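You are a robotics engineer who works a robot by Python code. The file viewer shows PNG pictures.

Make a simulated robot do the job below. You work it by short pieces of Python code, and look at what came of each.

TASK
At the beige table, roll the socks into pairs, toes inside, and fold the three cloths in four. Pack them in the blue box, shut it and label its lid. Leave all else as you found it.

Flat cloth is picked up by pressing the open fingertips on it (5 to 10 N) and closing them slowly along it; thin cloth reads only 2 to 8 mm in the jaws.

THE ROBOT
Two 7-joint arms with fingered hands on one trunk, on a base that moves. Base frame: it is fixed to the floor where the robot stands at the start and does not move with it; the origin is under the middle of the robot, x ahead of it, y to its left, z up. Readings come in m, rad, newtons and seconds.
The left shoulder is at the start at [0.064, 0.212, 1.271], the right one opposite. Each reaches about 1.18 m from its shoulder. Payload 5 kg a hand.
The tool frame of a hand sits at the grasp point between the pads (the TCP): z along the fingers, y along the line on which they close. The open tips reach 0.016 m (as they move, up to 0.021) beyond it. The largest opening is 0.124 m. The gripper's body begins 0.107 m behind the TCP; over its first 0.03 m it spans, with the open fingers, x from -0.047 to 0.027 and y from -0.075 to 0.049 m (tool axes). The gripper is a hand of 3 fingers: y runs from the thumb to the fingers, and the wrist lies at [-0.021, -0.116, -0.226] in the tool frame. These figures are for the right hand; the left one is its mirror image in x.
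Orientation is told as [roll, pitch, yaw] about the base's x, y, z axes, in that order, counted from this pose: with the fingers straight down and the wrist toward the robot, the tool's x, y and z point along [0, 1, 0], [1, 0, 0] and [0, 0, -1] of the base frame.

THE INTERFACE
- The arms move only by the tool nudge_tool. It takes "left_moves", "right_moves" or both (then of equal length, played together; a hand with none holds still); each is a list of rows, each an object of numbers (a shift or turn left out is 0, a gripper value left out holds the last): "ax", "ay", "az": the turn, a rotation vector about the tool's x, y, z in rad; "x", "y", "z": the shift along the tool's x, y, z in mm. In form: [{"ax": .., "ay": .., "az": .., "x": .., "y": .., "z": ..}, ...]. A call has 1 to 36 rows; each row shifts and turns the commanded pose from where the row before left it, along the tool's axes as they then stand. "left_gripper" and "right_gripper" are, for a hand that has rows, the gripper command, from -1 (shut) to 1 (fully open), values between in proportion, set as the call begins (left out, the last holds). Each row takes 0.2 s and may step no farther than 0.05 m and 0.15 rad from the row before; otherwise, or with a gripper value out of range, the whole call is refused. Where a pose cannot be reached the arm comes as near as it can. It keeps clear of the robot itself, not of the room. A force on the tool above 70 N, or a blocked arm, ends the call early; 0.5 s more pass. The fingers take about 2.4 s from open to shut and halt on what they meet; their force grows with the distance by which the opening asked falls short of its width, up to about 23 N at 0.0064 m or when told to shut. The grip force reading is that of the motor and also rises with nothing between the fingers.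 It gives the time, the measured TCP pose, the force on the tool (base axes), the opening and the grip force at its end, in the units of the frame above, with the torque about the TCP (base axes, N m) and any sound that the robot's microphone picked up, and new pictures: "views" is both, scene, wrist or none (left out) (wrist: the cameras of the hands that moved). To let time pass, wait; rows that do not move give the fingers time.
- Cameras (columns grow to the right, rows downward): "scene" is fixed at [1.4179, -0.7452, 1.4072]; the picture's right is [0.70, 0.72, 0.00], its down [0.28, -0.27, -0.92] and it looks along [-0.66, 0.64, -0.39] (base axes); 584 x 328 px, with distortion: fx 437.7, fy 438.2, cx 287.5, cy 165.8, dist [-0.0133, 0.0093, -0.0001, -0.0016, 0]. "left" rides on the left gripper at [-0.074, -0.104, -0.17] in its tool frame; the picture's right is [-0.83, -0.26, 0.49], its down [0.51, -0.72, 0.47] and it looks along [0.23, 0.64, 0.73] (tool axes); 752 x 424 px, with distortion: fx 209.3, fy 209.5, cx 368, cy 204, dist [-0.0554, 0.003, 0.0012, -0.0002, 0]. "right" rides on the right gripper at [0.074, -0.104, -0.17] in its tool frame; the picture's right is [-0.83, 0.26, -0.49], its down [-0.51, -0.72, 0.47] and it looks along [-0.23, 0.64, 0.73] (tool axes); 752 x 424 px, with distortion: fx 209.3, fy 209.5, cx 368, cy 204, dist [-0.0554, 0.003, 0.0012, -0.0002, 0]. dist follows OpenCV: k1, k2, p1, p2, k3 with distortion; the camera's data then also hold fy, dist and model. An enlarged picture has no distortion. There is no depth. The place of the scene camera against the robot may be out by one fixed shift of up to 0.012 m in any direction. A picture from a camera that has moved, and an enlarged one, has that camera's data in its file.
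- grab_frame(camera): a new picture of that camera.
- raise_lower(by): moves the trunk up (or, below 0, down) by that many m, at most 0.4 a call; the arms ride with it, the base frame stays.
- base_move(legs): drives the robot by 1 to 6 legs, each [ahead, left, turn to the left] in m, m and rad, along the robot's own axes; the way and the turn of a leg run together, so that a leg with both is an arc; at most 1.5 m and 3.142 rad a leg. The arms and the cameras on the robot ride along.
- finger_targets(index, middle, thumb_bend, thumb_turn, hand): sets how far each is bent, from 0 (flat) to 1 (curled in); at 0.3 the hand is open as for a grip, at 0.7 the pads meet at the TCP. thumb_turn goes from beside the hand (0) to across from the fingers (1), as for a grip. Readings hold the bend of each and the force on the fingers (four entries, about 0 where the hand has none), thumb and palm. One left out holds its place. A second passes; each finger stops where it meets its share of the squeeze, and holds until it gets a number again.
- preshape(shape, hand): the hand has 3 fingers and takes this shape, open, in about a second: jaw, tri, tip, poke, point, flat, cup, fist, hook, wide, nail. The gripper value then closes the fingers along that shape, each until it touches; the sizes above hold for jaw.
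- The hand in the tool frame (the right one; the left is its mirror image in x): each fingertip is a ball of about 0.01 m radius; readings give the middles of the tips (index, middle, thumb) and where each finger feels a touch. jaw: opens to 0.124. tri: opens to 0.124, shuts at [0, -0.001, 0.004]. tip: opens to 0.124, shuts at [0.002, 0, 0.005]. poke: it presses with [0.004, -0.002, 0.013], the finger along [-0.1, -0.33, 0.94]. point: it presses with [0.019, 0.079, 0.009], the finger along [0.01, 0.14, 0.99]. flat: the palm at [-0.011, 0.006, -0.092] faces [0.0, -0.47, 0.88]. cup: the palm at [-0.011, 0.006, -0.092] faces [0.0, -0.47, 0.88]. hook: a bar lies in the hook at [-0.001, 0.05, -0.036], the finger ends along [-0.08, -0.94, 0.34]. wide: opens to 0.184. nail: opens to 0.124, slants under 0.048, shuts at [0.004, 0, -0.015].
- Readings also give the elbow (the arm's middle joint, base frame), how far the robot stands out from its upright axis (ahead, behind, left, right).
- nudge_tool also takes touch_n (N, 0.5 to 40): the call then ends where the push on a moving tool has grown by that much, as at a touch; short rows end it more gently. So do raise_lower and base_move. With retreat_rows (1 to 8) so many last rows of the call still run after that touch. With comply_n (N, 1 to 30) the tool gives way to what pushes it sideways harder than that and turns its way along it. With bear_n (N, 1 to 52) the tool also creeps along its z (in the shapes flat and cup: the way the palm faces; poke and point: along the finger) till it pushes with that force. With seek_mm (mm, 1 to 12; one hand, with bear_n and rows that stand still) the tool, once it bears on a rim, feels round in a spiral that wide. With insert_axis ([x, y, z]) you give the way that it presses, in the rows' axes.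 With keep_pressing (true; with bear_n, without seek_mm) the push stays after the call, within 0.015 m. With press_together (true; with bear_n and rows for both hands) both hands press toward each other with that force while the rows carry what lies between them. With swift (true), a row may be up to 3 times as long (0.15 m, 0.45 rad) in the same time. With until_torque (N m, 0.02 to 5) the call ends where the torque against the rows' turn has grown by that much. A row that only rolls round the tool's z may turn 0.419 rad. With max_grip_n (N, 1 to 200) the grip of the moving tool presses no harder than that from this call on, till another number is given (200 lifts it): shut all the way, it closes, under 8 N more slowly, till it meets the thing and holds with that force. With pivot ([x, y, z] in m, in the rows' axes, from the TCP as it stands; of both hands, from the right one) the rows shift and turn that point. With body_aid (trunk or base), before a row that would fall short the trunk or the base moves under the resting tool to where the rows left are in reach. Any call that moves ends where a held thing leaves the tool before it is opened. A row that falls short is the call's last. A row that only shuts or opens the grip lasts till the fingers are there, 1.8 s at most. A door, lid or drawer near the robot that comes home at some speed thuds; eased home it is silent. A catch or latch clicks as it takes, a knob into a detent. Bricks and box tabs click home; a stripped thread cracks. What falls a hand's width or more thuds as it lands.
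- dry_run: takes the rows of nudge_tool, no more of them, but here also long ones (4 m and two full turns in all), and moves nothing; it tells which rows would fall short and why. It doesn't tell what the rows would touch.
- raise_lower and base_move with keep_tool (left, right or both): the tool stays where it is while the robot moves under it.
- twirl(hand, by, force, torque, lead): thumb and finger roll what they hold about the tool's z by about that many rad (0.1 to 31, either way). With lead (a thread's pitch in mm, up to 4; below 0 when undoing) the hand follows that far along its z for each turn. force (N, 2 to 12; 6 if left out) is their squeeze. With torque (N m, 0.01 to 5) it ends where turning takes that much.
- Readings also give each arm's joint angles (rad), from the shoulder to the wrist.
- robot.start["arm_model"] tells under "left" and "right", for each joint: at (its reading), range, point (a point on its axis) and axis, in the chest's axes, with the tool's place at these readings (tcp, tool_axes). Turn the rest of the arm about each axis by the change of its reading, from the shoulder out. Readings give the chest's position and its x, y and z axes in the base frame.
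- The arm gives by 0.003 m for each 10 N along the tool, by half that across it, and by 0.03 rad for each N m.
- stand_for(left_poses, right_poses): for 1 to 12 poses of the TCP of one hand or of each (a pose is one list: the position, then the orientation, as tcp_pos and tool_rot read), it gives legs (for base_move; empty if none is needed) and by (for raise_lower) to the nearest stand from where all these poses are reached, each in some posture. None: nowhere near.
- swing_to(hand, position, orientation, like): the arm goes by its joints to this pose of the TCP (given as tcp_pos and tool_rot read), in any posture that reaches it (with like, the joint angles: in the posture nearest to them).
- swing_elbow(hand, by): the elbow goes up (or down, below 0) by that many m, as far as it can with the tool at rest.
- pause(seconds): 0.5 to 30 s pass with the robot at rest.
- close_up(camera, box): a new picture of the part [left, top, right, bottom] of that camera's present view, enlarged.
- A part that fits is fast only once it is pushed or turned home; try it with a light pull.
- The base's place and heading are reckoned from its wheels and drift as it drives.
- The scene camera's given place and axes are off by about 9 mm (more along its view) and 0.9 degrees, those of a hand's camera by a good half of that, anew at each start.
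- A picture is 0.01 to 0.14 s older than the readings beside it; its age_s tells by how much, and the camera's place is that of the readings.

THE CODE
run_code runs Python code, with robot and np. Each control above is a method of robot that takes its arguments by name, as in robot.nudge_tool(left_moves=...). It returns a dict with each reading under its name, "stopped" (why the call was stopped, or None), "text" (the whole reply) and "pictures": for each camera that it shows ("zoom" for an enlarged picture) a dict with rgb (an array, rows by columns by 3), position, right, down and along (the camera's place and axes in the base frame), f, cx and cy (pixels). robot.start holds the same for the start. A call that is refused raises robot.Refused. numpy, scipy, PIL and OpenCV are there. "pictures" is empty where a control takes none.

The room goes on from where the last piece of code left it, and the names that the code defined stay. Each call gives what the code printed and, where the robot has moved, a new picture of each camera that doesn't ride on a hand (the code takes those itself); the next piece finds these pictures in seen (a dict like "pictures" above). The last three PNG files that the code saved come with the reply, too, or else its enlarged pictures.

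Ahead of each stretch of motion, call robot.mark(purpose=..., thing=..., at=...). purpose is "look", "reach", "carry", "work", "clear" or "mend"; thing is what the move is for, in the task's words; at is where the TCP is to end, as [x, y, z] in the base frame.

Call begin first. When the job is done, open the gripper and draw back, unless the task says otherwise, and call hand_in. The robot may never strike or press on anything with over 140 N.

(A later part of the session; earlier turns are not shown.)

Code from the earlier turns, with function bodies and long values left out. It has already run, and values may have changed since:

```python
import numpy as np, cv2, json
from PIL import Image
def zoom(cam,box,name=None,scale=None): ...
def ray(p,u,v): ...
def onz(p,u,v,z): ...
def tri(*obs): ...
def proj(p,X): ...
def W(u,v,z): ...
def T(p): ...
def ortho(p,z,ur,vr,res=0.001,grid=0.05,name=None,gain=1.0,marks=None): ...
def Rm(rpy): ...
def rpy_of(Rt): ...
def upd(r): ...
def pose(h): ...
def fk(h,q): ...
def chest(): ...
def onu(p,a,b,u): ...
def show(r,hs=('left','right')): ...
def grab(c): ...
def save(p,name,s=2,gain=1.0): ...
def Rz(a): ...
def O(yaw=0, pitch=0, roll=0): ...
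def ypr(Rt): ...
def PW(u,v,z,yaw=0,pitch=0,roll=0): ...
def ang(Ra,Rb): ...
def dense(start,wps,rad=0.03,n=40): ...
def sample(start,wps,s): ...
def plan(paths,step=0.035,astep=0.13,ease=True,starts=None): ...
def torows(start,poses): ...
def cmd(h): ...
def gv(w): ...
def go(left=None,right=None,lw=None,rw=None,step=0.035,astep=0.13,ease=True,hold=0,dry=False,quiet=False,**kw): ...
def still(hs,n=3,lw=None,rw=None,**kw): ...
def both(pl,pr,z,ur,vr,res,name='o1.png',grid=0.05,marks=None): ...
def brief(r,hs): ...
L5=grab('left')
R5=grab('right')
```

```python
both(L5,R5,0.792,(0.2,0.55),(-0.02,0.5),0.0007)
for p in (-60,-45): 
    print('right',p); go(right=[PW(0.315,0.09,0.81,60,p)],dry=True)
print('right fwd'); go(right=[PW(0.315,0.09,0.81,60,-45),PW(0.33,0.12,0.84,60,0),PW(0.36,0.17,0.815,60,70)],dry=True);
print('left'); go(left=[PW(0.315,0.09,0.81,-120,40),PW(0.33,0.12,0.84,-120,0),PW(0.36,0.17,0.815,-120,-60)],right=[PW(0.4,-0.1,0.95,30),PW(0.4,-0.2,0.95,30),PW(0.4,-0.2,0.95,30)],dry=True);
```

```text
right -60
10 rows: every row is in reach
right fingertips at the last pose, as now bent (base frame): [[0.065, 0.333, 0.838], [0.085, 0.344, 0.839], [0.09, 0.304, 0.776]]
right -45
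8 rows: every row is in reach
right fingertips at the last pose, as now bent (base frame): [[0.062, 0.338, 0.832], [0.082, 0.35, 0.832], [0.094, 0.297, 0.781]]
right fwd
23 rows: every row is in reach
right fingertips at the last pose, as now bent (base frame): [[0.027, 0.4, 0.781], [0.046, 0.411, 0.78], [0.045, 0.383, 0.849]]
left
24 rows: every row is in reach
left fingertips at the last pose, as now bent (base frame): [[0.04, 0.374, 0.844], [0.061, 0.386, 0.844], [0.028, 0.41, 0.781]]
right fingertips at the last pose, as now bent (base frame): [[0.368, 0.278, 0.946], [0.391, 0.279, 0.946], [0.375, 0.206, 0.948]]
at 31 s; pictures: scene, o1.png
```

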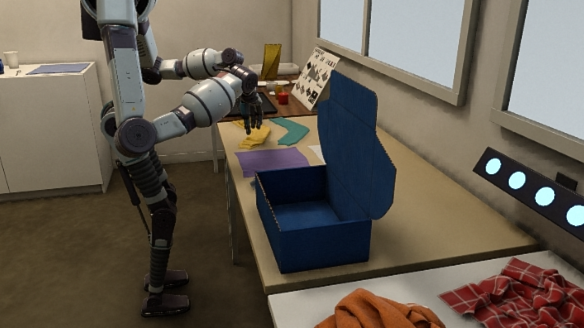

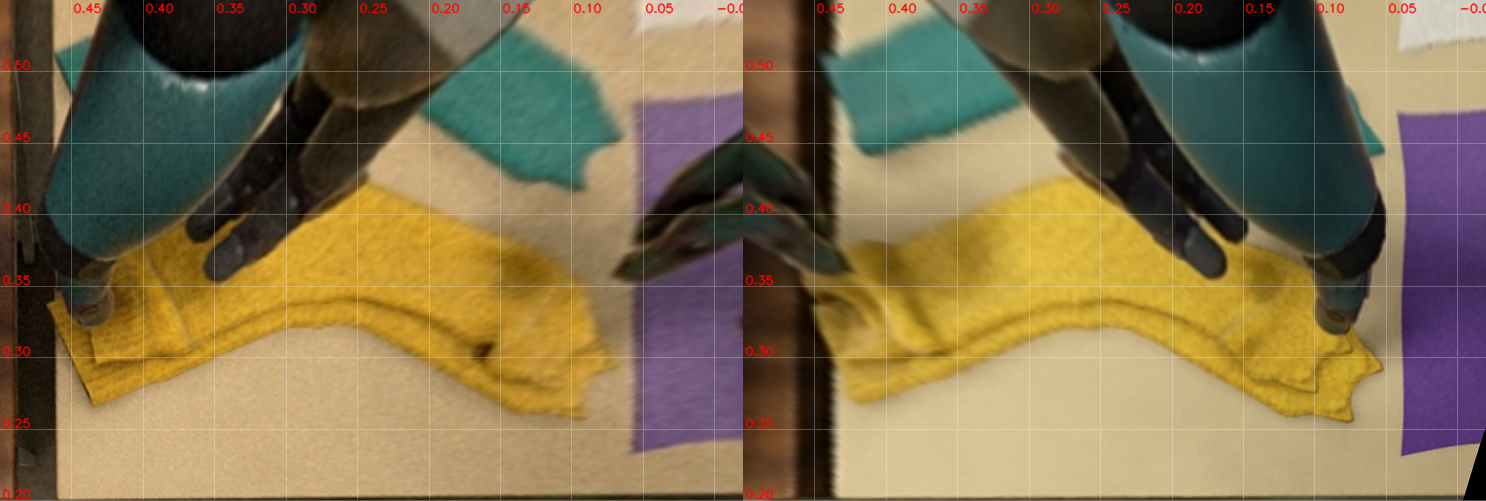

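```python
def pinch(hs,n=7,f=6):
    still(hs,2,bear_n=f)
    return still(hs,n,bear_n=f,**{('lw' if h=='left' else 'rw'):0 for h in hs})
def zoomat(cam,X,size,name,scale=1.3,gain=None):
    p=grab(cam); c=proj(p,X)[0]; H,Wd=p['rgb'].shape[:2]
    w=size; h=size*H/Wd
    l=int(np.clip(c[0]-w/2,0,Wd-w)); t=int(np.clip(c[1]-h/2,0,H-h))
    z=robot.close_up(camera=cam,box=[l,t,int(l+w),int(t+h)])['pictures']['zoom']
    g=gain or (1.3 if cam=='left' else 1.1)
    if name: save(z,name,scale,g)
    return z
def look3(X,sl=170,sr=260,ss=98):
    return zoomat('left',X,sl,'z1.png'),zoomat('right',X,sr,'z2.png'),zoomat('scene',X,ss,'z3.png',1.7)
A=np.array([0.281,0.066]); yaw=60
def SP(s,z,pitch=0,n=0,yw=None):
    y=yaw if yw is None else yw
    d=np.array([np.cos(np.radians(yaw)),np.sin(np.radians(yaw))]); nn=np.array([d[1],-d[0]])
    q=A+s*d+n*nn; return PW(q[0],q[1],z,y,pitch)
robot.mark(purpose='reach',thing='yellow socks',at=list(SP(0.068,0.797)[0]))
r=go(right=[SP(0.068,0.82),SP(0.068,0.798)],step=[0.02,0.011],ease=False)
robot.mark(purpose='work',thing='yellow socks',at=list(SP(0.06,0.815)[0]))
r=pinch(['right'])
r=go(right=[SP(0.08,0.83,-12),SP(0.112,0.858,-45)],step=0.015)
look3(W(0.335,0.16,0.82));
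```

```text
t=32.0 stopped=None
 right: [0.3153 0.1248 0.7988] ypr=[59.9  0.3  0. ] F=[0.2 0.2 0.7] w=0.0514 gf=0.0 ff=[0.0, 0.0, 0.0, 0.1, 0.0, 0.0] elb=[-0.11 -0.19  0.94] q=[ 0.04  0.45 -0.34  2.09  0.73 -1.28 -0.53] 
  err right [ 0.3 -0.1  0.8] 0.3
t=32.9 stopped=None
 right: [0.3153 0.1253 0.7974] ypr=[59.9  0.   0. ] F=[-0.5 -0.4  3.6] w=0.0511 gf=0.1 ff=[0.0, 0.1, 0.0, 0.0, 0.0, 0.1] elb=[-0.11 -0.19  0.94] q=[ 0.04  0.45 -0.33  2.09  0.73 -1.27 -0.54] 
t=35.0 stopped=None
 right: [0.3163 0.1252 0.7974] ypr=[59.9  0.  -0.1] F=[0.5 1.3 6.5] w=0.0 gf=3.6 ff=[0.0, 0.0, 0.1, 0.0, 0.0, 0.1] elb=[-0.11 -0.19  0.94] q=[ 0.04  0.45 -0.34  2.09  0.73 -1.27 -0.54] 
t=37.2 stopped=None
 right: [0.337  0.1626 0.8555] ypr=[ 59.7 -45.    0.2] F=[1.1 0.2 1.2] w=0.0 gf=23.3 ff=[0.0, 0.0, 0.0, 0.0, 0.0, 0.1] elb=[-0.2  -0.16  0.94] q=[-0.15  0.37 -0.13  1.98  1.63 -0.8  -1.34] 
  err right [ 0.  -0.4 -2.5] 0.2
at 37 s; pictures: scene, z1.png, z2.png, z3.png
```

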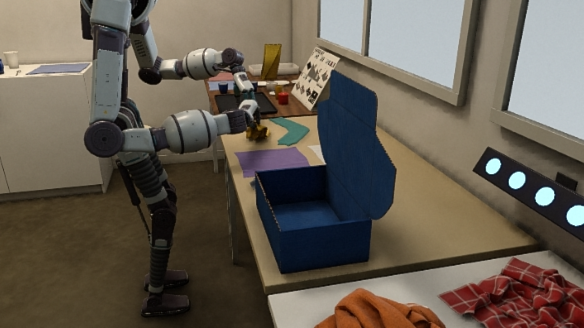

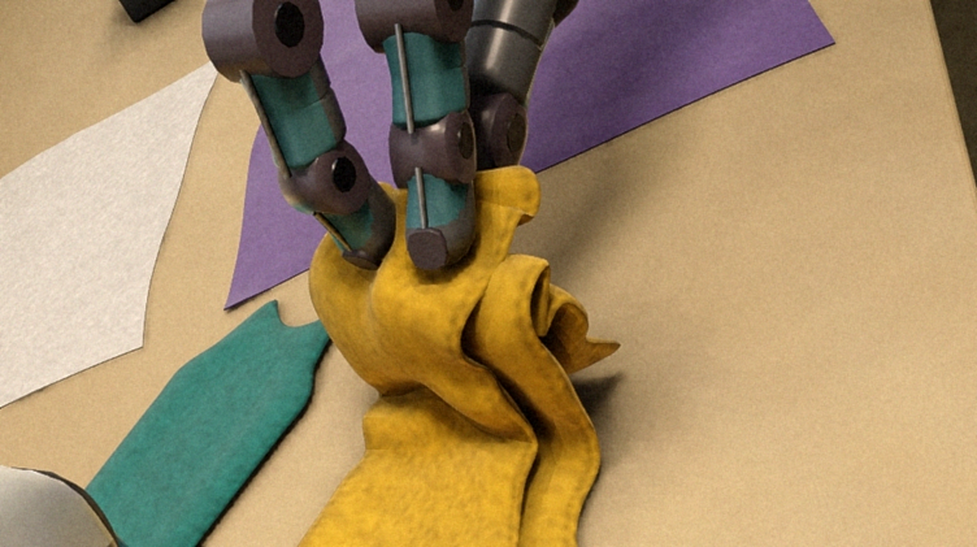

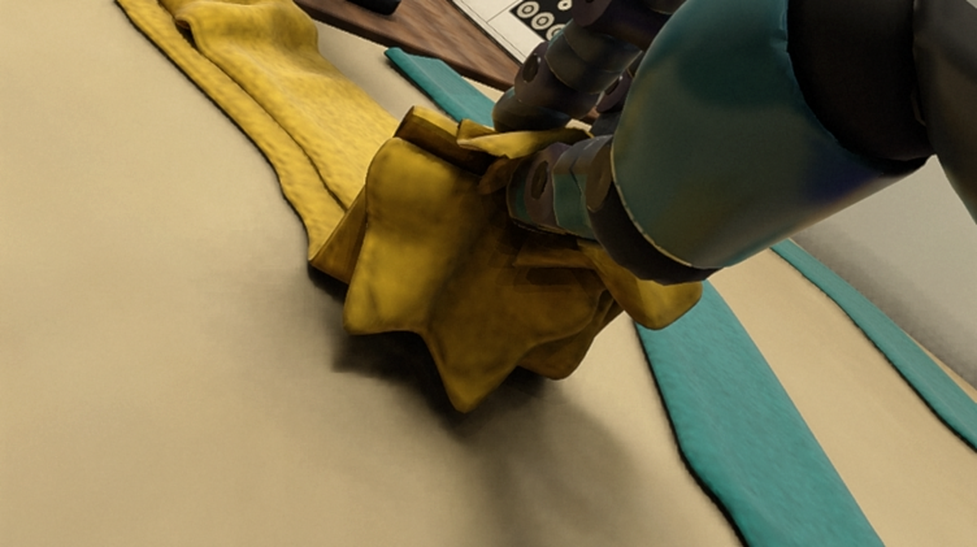

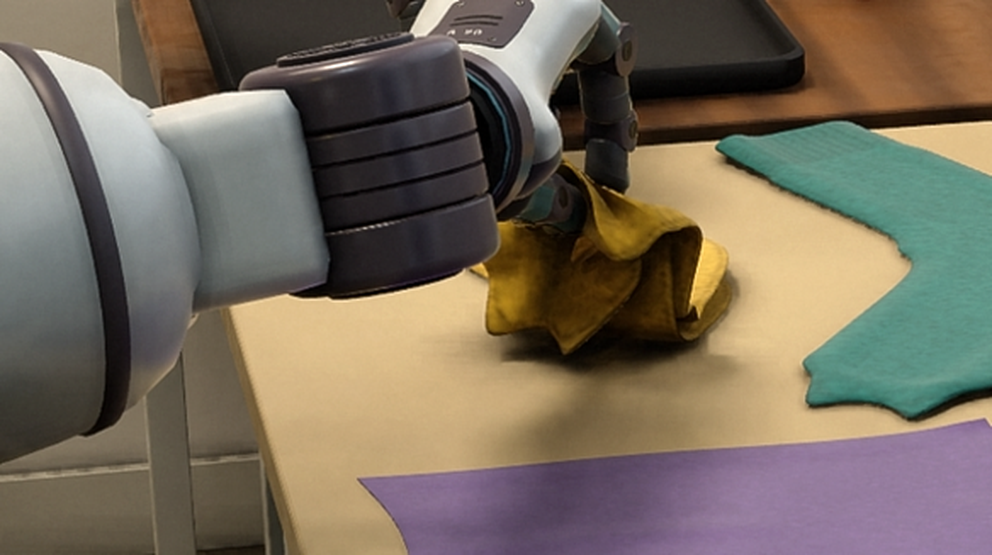

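```python
r=go(right=[SP(0.112,0.840,-48),SP(0.095,0.824,-48),SP(0.055,0.812,-48)],step=0.012)
look3(W(0.32,0.135,0.80));
```

```text
t=39.2 stopped=None
 right: [0.308  0.1131 0.8124] ypr=[ 60.1 -47.8  -0.3] F=[1.1 0.3 1.6] w=0.0 gf=23.3 ff=[0.0, 0.1, 0.0, 0.0, 0.1, 0.0] elb=[-0.23 -0.16  0.94] q=[-0.24  0.35 -0.02  1.88  1.83 -0.91 -1.6 ] 
  err right [-0.5 -0.5  0.4] 0.3
at 41 s; pictures: scene, z1.png, z2.png, z3.png
```

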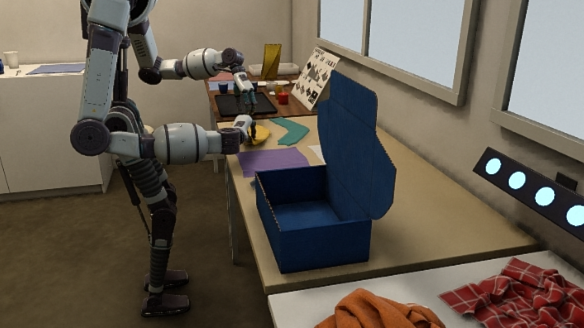

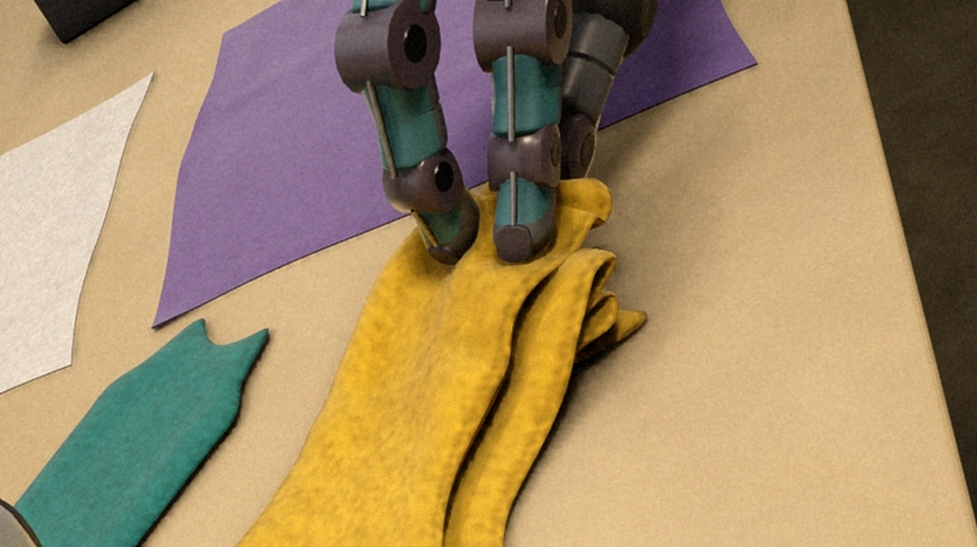

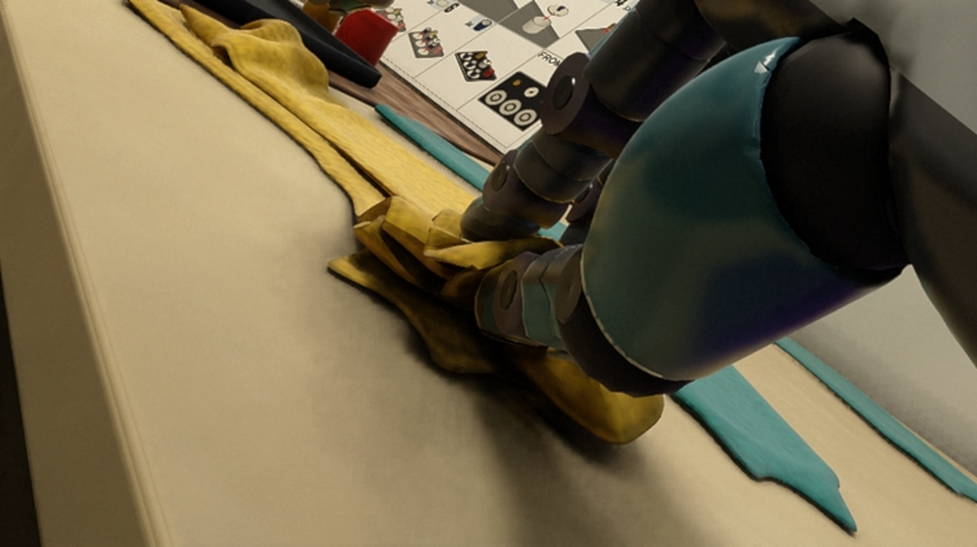

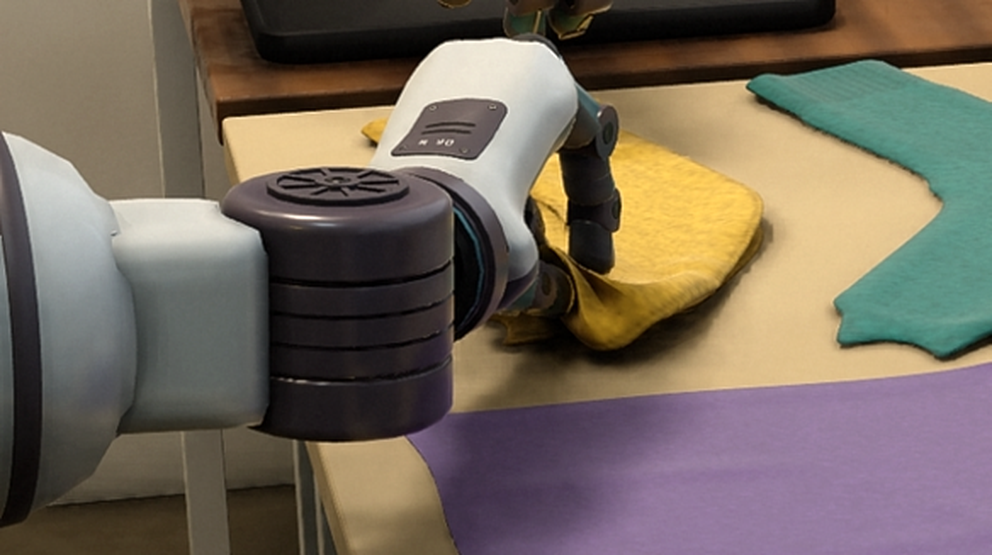

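```python
r=go(right=[SP(0.045,0.808,-48,-0.012)],step=0.008,ease=False,quiet=True)
r=go(right=[SP(0.038,0.813,-42,-0.012),SP(0.04,0.835,-25,-0.012),SP(0.085,0.845,0,-0.006)],step=[0.003,0.012,0.02],ease=False,rw=0.05)
look3(W(0.32,0.135,0.80));
```

```text
t=44.3 stopped=None
 right: [0.3173 0.1425 0.8446] ypr=[60.1  0.2  0.1] F=[-0.   0.4  0.4] w=0.0511 gf=0.1 ff=[0.1, 0.0, 0.0, 0.0, 0.0, 0.0] elb=[-0.08 -0.2   0.95] q=[ 0.12  0.48 -0.39  2.16  0.73 -1.34 -0.41] 
  err right [-1.1 -0.1 -0.4] 0.2
at 44 s; pictures: scene, z1.png, z2.png, z3.png
```

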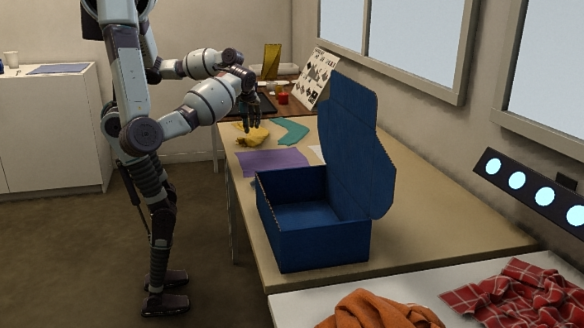

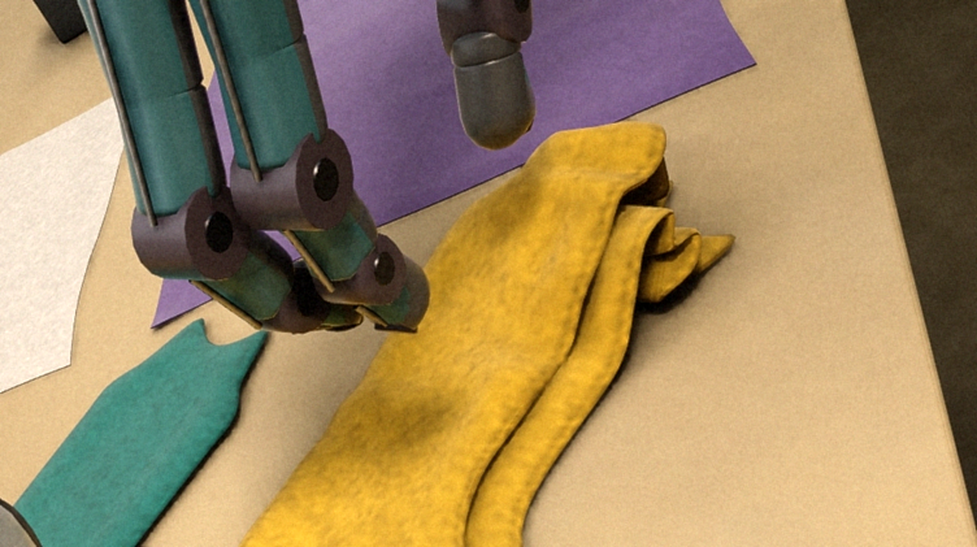

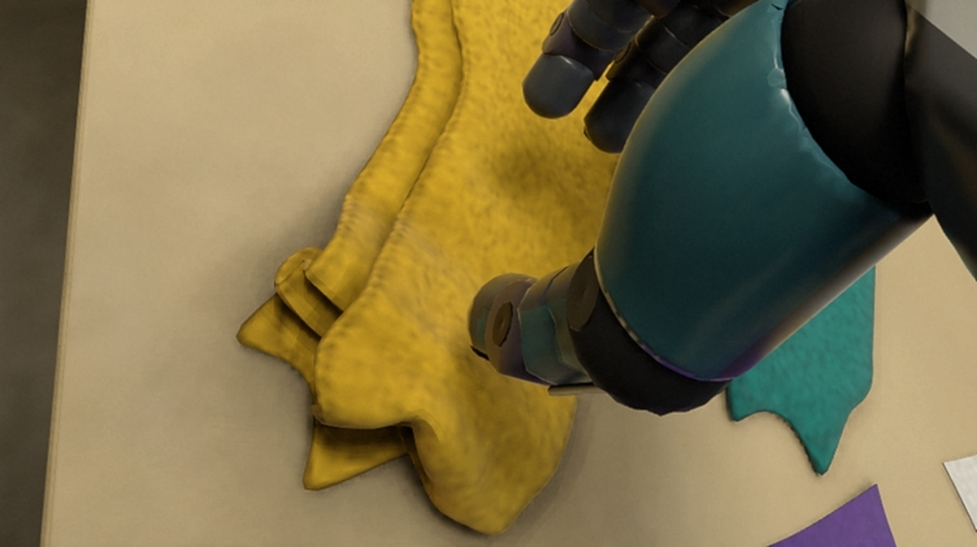

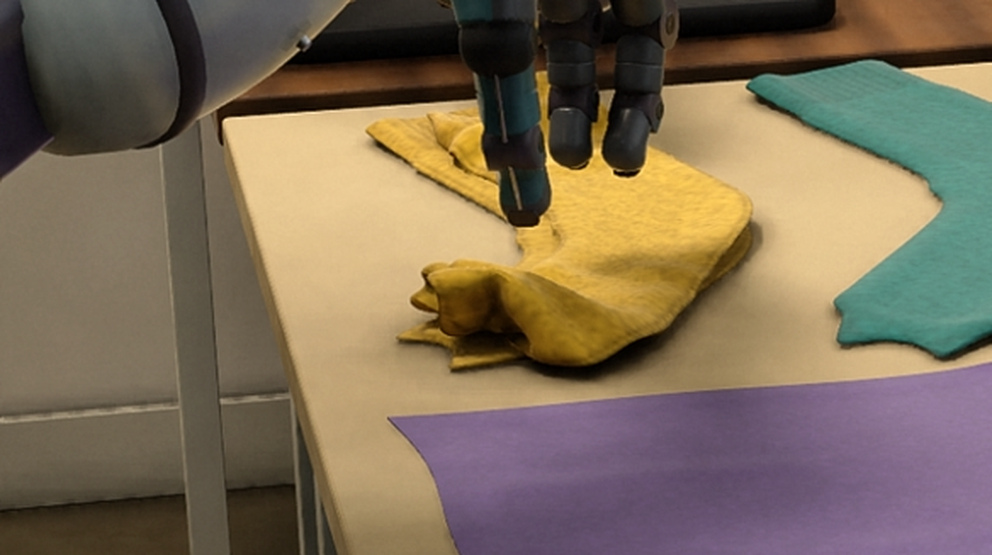

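```python
def zortho(cam,c,z,half=0.11,res=0.0003,grid=0.02,marks=None,gain=None):
    p=grab(cam); 
    cs=proj(p,[W(c[0]+a*half,c[1]+b*half,z) for a in(-1,0,1) for b in(-1,0,1)]); H,Wd=p['rgb'].shape[:2]
    lo=np.clip(cs.min(0),0,[Wd-10,H-10]); hi=np.clip(cs.max(0),10,[Wd,H])
    q=robot.close_up(camera=cam,box=[int(lo[0]),int(lo[1]),int(hi[0]),int(hi[1])])['pictures']['zoom']
    return ortho(q,z,(c[0]-half,c[0]+half),(c[1]-half,c[1]+half),res,grid,None,gain or (1.3 if cam=='left' else 1.1),marks)
def zboth(c,z,half=0.11,res=None,grid=0.02,name='o1.png',marks=None,cams=('left','right')):
    res=res or half*2/740
    Image.fromarray(np.hstack([zortho(k,c,z+(0.003 if k=='left' else -0.003),half,res,grid,marks) for k in cams])).save(name)
zboth((0.32,0.15),0.793)
zoomat('scene',W(0.31,0.11,0.80),60,'z3.png',1.7);
zoomat('left',W(0.29,0.11,0.80),110,'z1.png',1.3);
```

```text
at 44 s; pictures: o1.png, z3.png, z1.png
```

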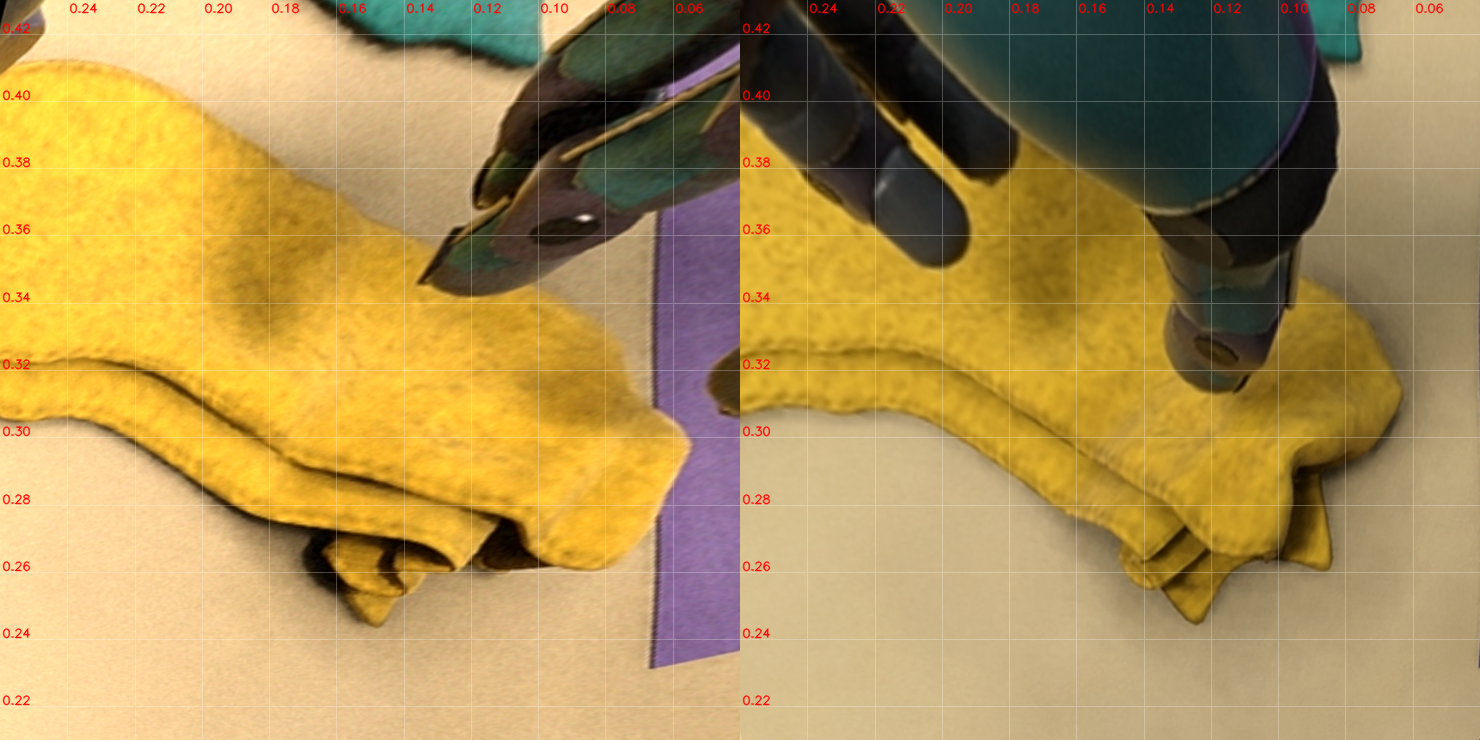

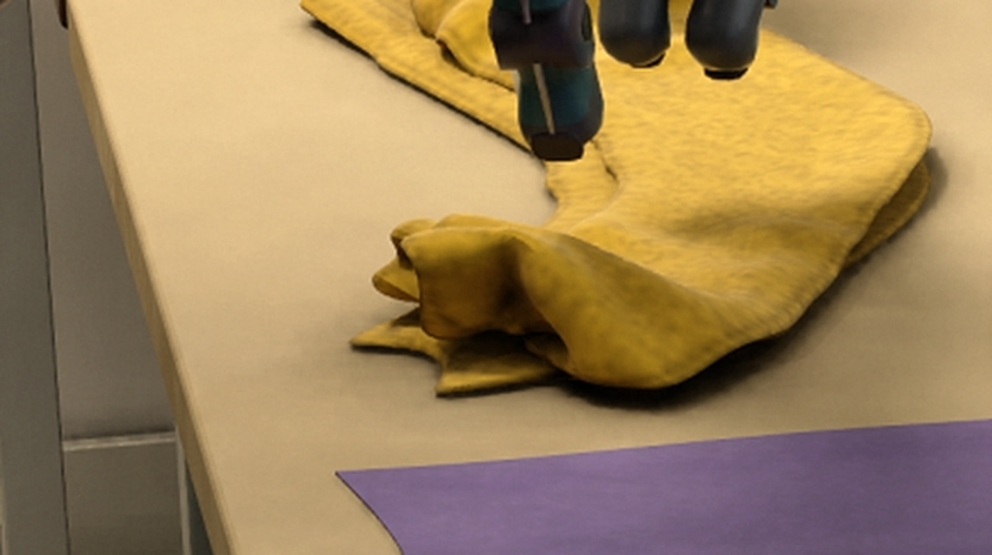

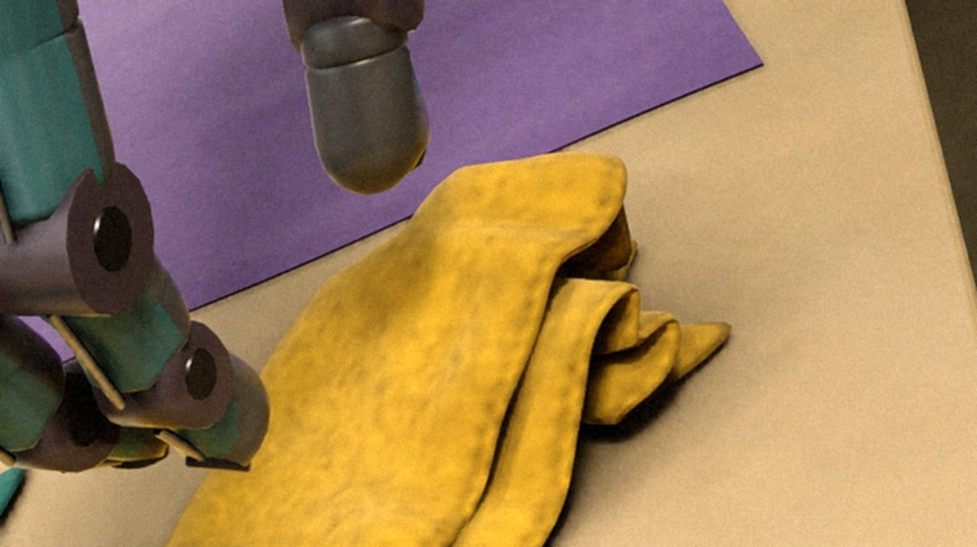

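```python
ZR=0.783; ZL=0.787
def dvec(y): return np.array([np.cos(np.radians(y)),np.sin(np.radians(y))])
def tipT(w): return np.array([0,-(w/2+0.0108),0.0048-0.028*w])
def tipF(w): return np.array([0,(w/2+0.0102),0.005])
def at_tip(tip,uv,z,yw,pitch):
    Rr=O(yw,pitch); return (W(uv[0],uv[1],z)-Rr@tip,Rr)
C=np.array([0.292,0.112]); yaw=58; A=C.copy(); d=dvec(yaw)
robot.mark(purpose='work',thing='yellow socks',at=list(W(*C,0.80)))
p0=at_tip(tipT(0.062),C-0.058*d,ZR+0.035,yaw,-25); p1=at_tip(tipT(0.062),C-0.055*d,ZR+0.0105,yaw,-25)
r=go(right=[p0,p1],rw=0.062,step=[0.025,0.012])
p2=at_tip(tipT(0.008),C-0.018*d,ZR+0.0105,yaw,-25)
r=go(right=[p2],rw=0.008,step=0.0033,ease=False,hold=1)
look3(W(*C,0.80),130,220,70);
```

```text
t=46.2 stopped=None
 right: [0.2824 0.0961 0.8138] ypr=[ 57.8 -24.9   0.2] F=[0.6 0.4 0.9] w=0.0611 gf=0.1 ff=[0.1, 0.0, 0.0, 0.0, 0.1, 0.0] elb=[-0.21 -0.25  0.99] q=[-0.23  0.59 -0.17  2.11  1.25 -0.77 -0.92] 
  err right [ 0.1 -0.3 -0.1] 0.3
t=47.8 stopped=None
 right: [0.2883 0.1064 0.804 ] ypr=[ 58.  -25.   -0.3] F=[0.6 0.4 1.2] w=0.0089 gf=14.0 ff=[0.1, 0.1, 0.1, 0.0, 0.0, 0.0] elb=[-0.21 -0.24  0.98] q=[-0.22  0.57 -0.2   2.09  1.23 -0.76 -0.93] 
  err right [-0.3 -0.   0.1] 0.3
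at 48 s; pictures: scene, z1.png, z2.png, z3.png
```

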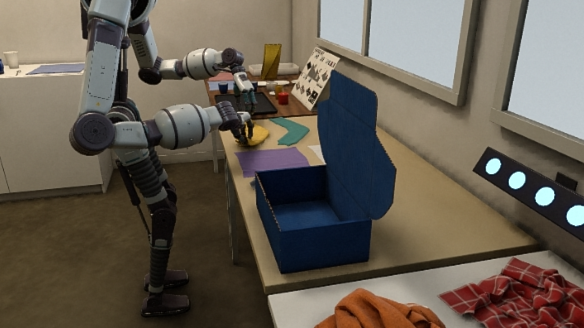

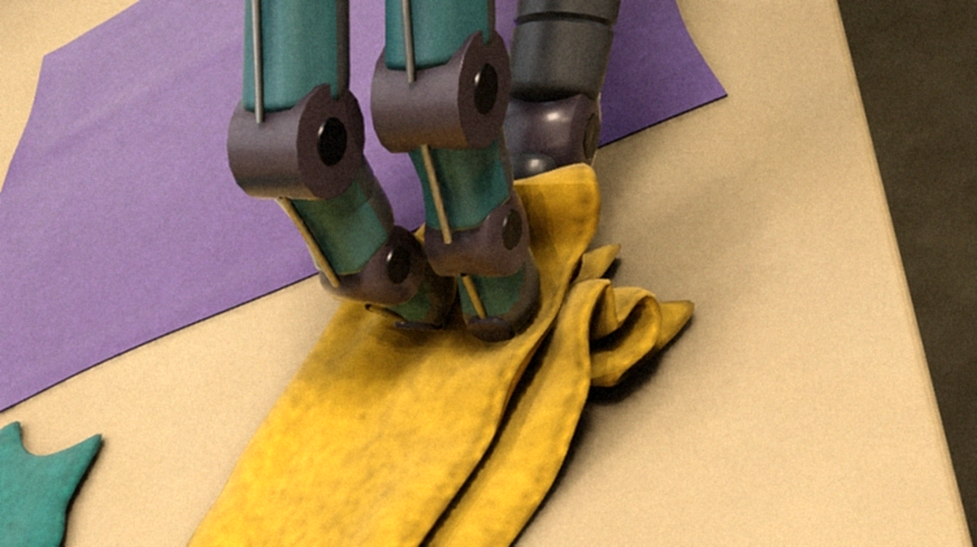

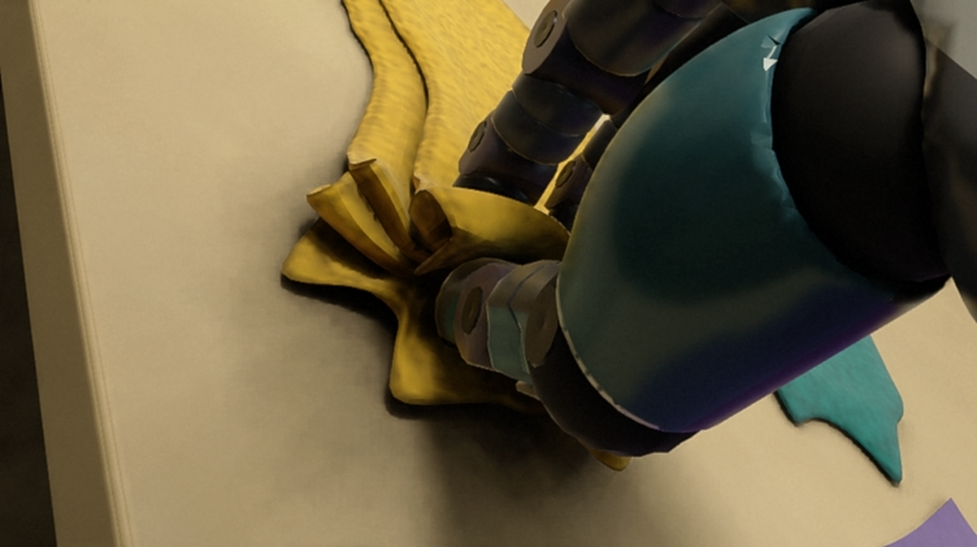

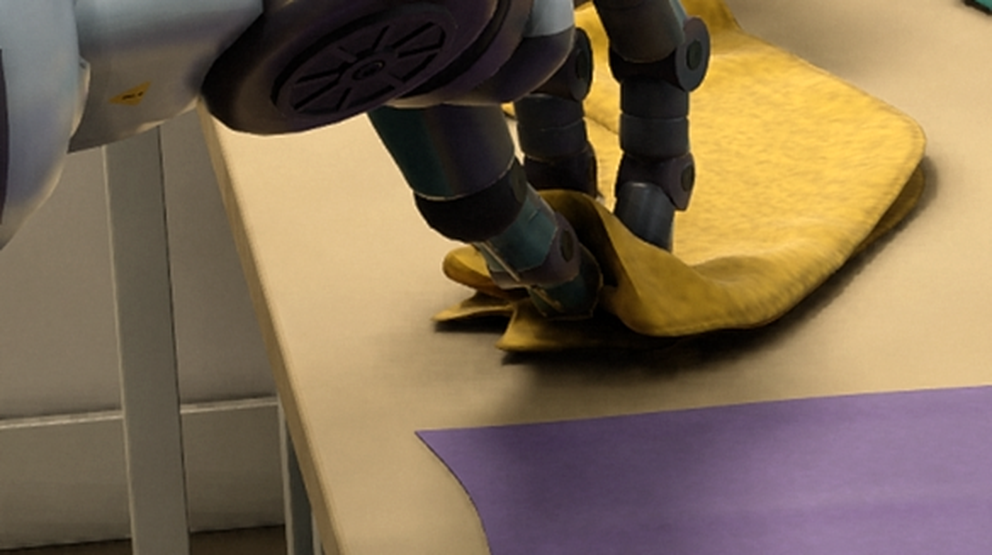

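```python
r=go(right=[SP(-0.003,0.822,-10),SP(0.015,0.838,18),SP(0.04,0.836,42),SP(0.058,0.820,55)],step=0.015,astep=0.12)
look3(W(0.325,0.165,0.81),170,260,80);
```

```text
t=51.0 stopped=None
 right: [0.3231 0.1611 0.8202] ypr=[58.4 55.   0.3] F=[-1.1 -0.4 -2.1] w=0.0 gf=0.5 ff=[0.1, 0.0, 0.1, 0.0, 0.0, 0.1] elb=[ 0.17 -0.13  1.02] q=[ 0.75  0.36 -1.09  1.71  0.74 -2.01  0.07] 
  err right [ 0.4 -0.1  0.2] 0.2
at 51 s; pictures: scene, z1.png, z2.png, z3.png
```

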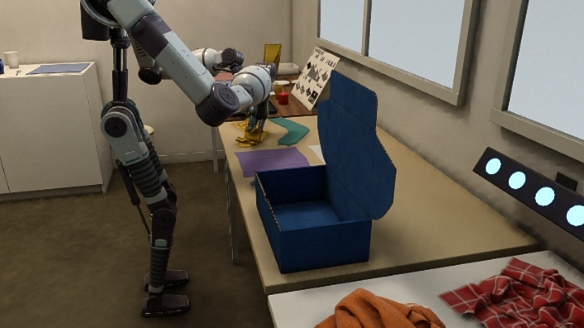

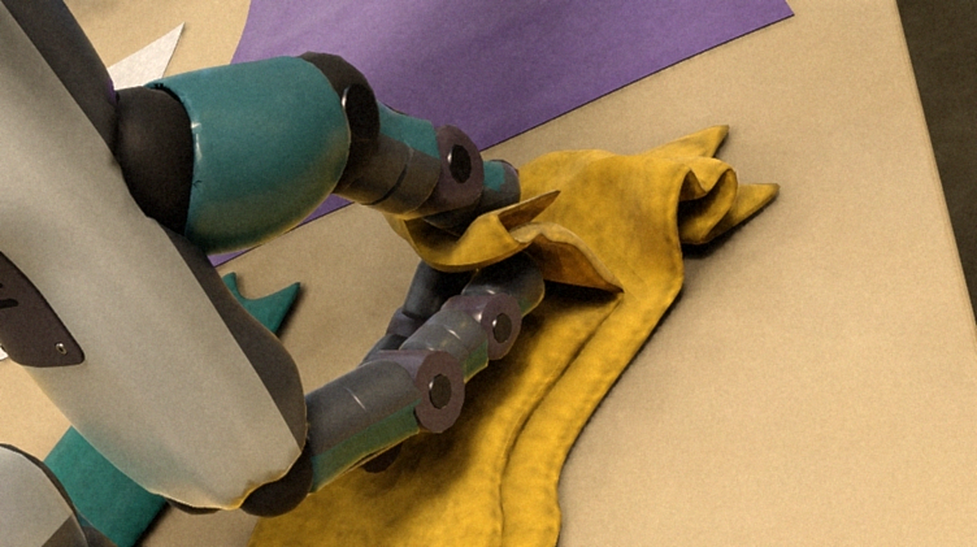

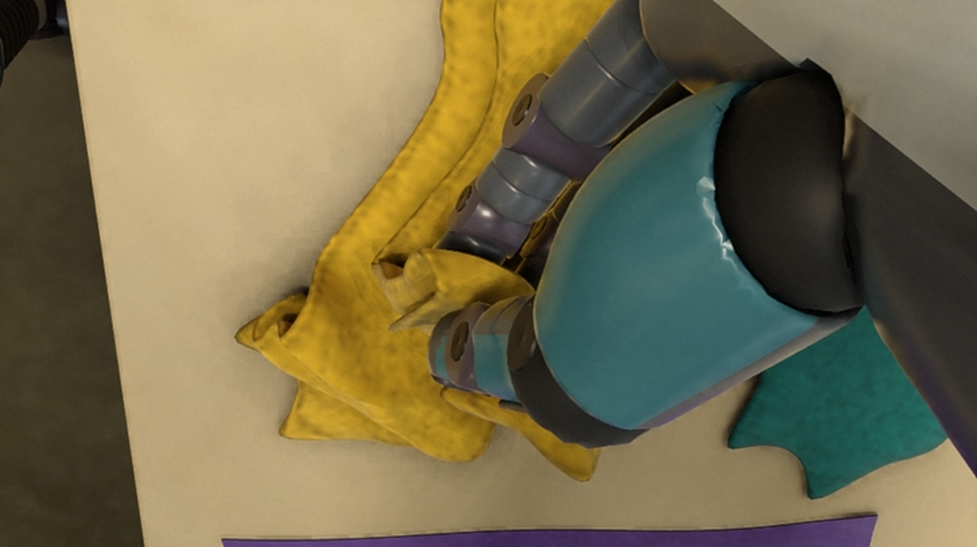

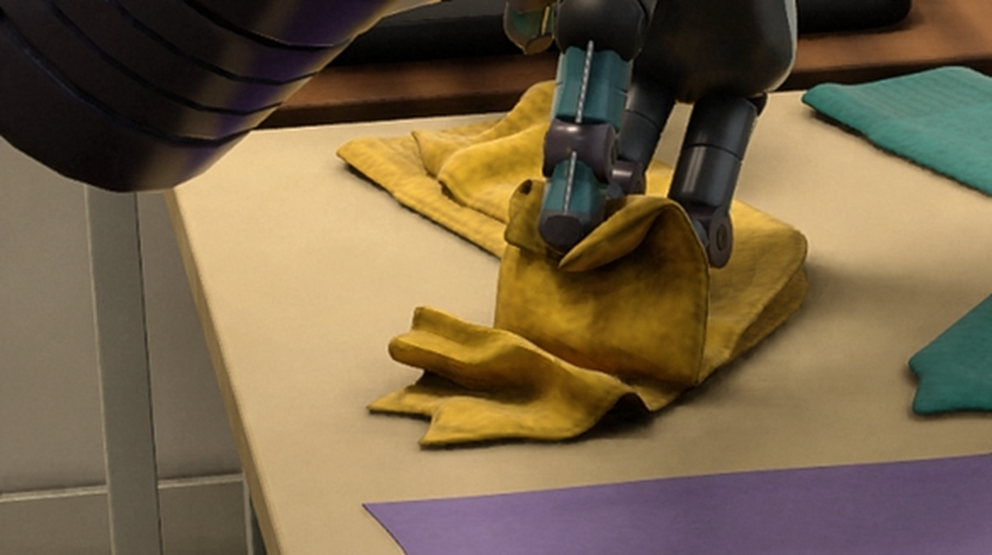

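```python
def TH(s,z,pitch,w,n=0):
    d=dvec(yaw); nn=np.array([d[1],-d[0]]); return at_tip(tipT(w),A+s*d+n*nn,z,yaw,pitch)
r=go(right=[TH(0.062,0.824,52,0.0)],step=0.012,ease=False,quiet=True)
r=go(right=[TH(0.070,0.831,35,0.028),TH(0.076,0.825,20,0.035),TH(0.078,0.808,3,0.035),TH(0.072,0.84,0,0.035),SP(-0.01,0.85,0,-0.005)],rw=0.035,step=[0.012,0.012,0.012,0.02,0.03],ease=False)
look3(W(0.31,0.14,0.80),150,260,80);
```

```text
t=55.2 stopped=None
 right: [0.2823 0.1067 0.8506] ypr=[57.9 -0.1  0. ] F=[ 0.3 -0.1 -0.2] w=0.0322 gf=0.0 ff=[0.1, 0.1, 0.0, 0.1, 0.1, 0.0] elb=[-0.01 -0.37  1.1 ] q=[ 0.36  0.96 -0.85  2.26  0.77 -0.93  0.02] 
  err right [-0.2  0.6  0.6] 0.1
at 55 s; pictures: scene, z1.png, z2.png, z3.png
```

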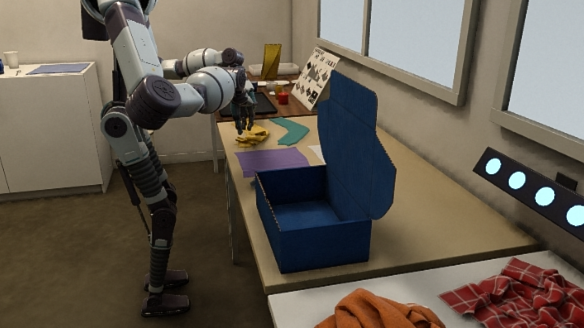

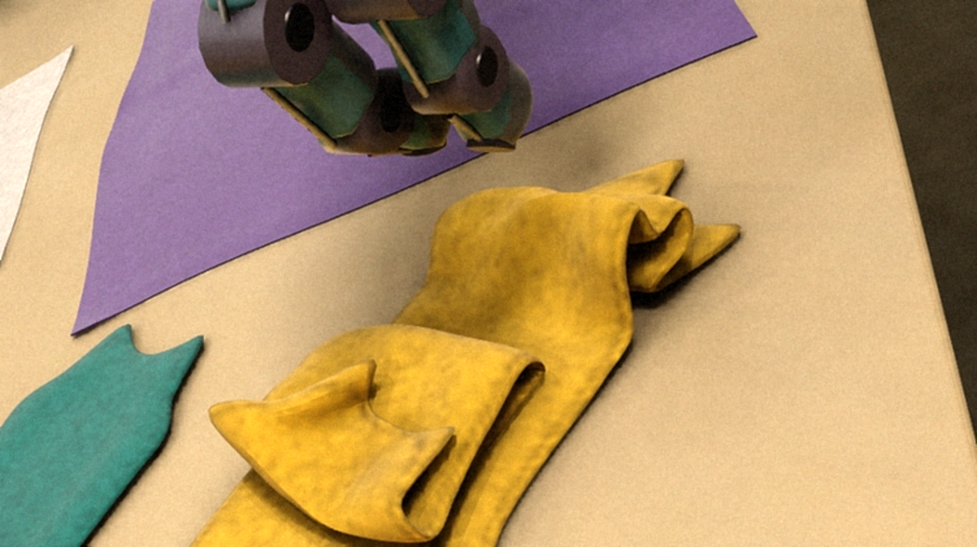

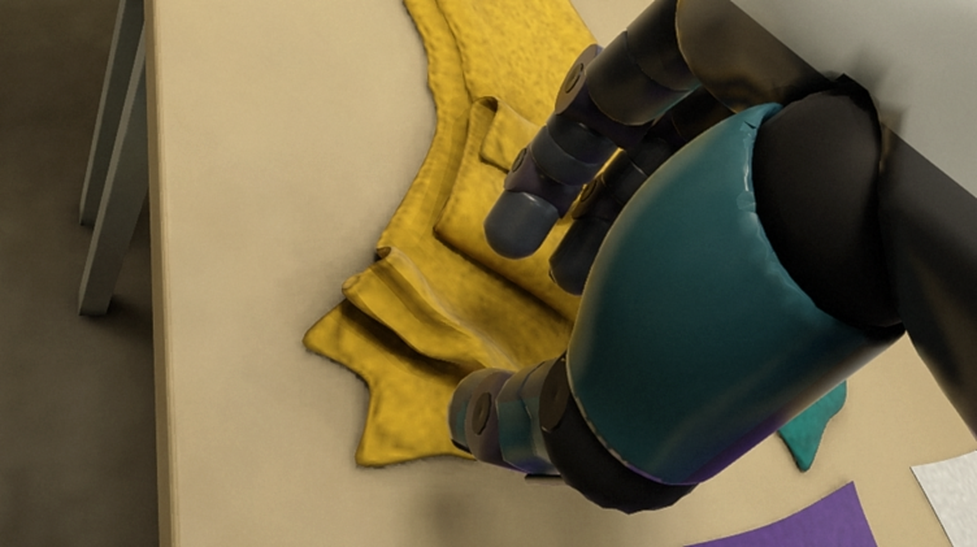

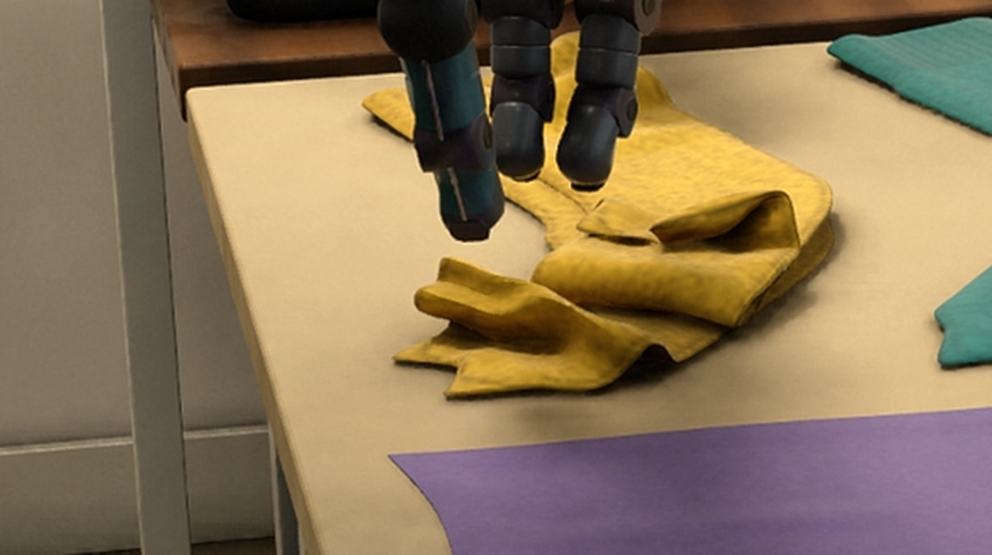

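```python
zboth((0.32,0.15),0.79)
```

```text
at 55 s; pictures: o1.png
```

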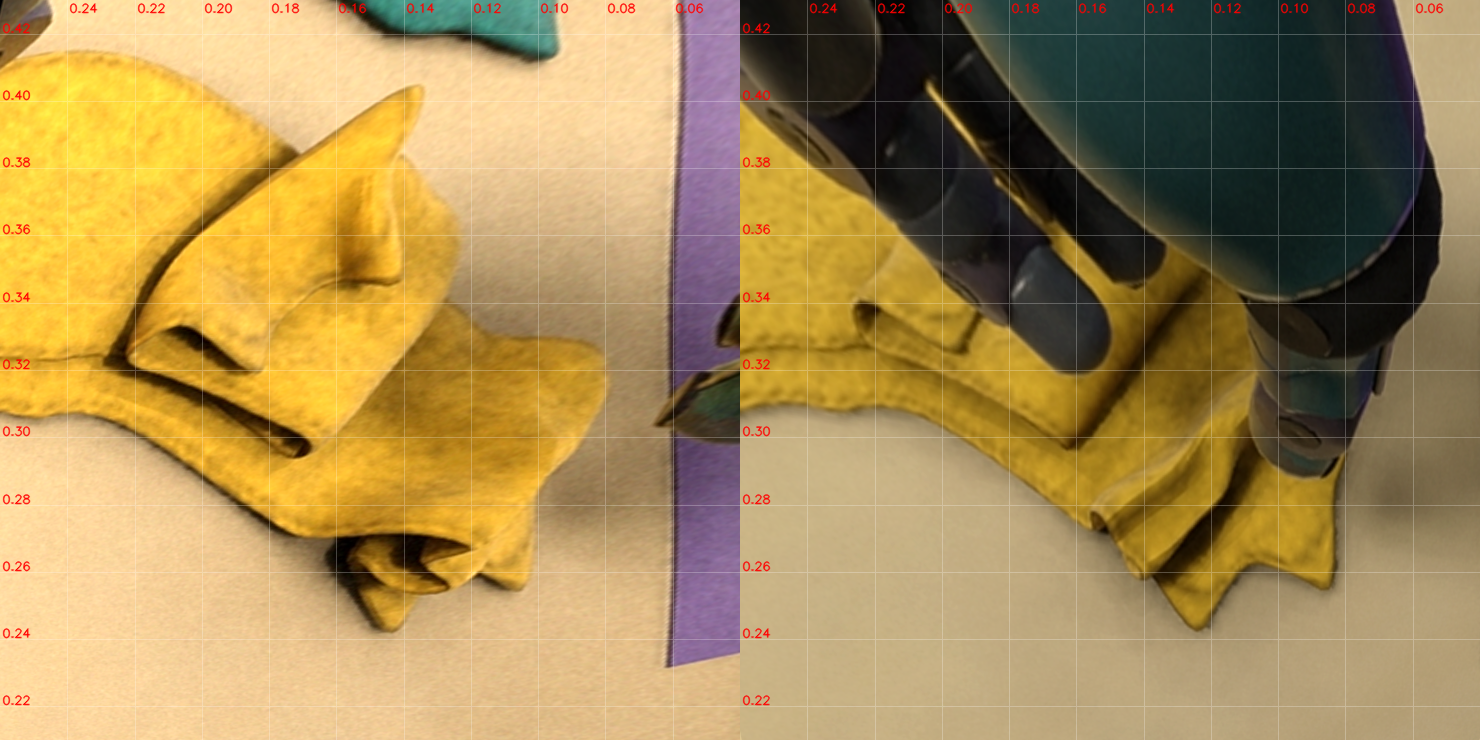

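```python
r=go(right=[PW(0.273,0.102,0.815,52),PW(0.273,0.102,0.798,52)],rw=0.028,step=[0.02,0.009],ease=False,quiet=True)
r=pinch(['right'],5)
A=np.array([0.325,0.145]); yaw=60
r=go(right=[SP(-0.058,0.825,5,-0.018,54),SP(-0.025,0.855,22,-0.01,57),SP(0.02,0.858,40,0),SP(0.05,0.838,50,0.002)],step=0.018,astep=0.12)
look3(W(0.335,0.165,0.81),170,260,80);
```

```text
t=57.2 stopped=None
 right: [0.273  0.1023 0.7981] ypr=[52.  -0.2  0.2] F=[-0.1 -0.1  4.4] w=0.0281 gf=0.1 ff=[0.0, 0.1, 0.1, 0.0, 0.0, 0.0] elb=[-0.04 -0.36  1.08] q=[ 0.26  0.93 -0.84  2.2   0.62 -0.87  0.11] 
t=59.1 stopped=None
 right: [0.2727 0.1026 0.7972] ypr=[52.  -0.2  0.2] F=[0.4 0.7 4.1] w=0.0 gf=23.0 ff=[0.0, 0.0, 0.0, 0.0, 0.1, 0.1] elb=[-0.04 -0.36  1.07] q=[ 0.26  0.93 -0.84  2.2   0.62 -0.87  0.11] 
t=62.5 stopped=None
 right: [0.3526 0.1858 0.836 ] ypr=[59.6 49.9 -0.5] F=[-1.  -0.2 -1.5] w=0.0 gf=23.1 ff=[0.1, 0.1, 0.0, 0.1, 0.0, 0.0] elb=[ 0.23 -0.14  1.07] q=[ 0.93  0.39 -1.26  1.7   0.9  -1.85  0.15] 
  err right [ 0.9 -1.5 -2. ] 0.3
at 65 s; pictures: scene, z1.png, z2.png, z3.png
```

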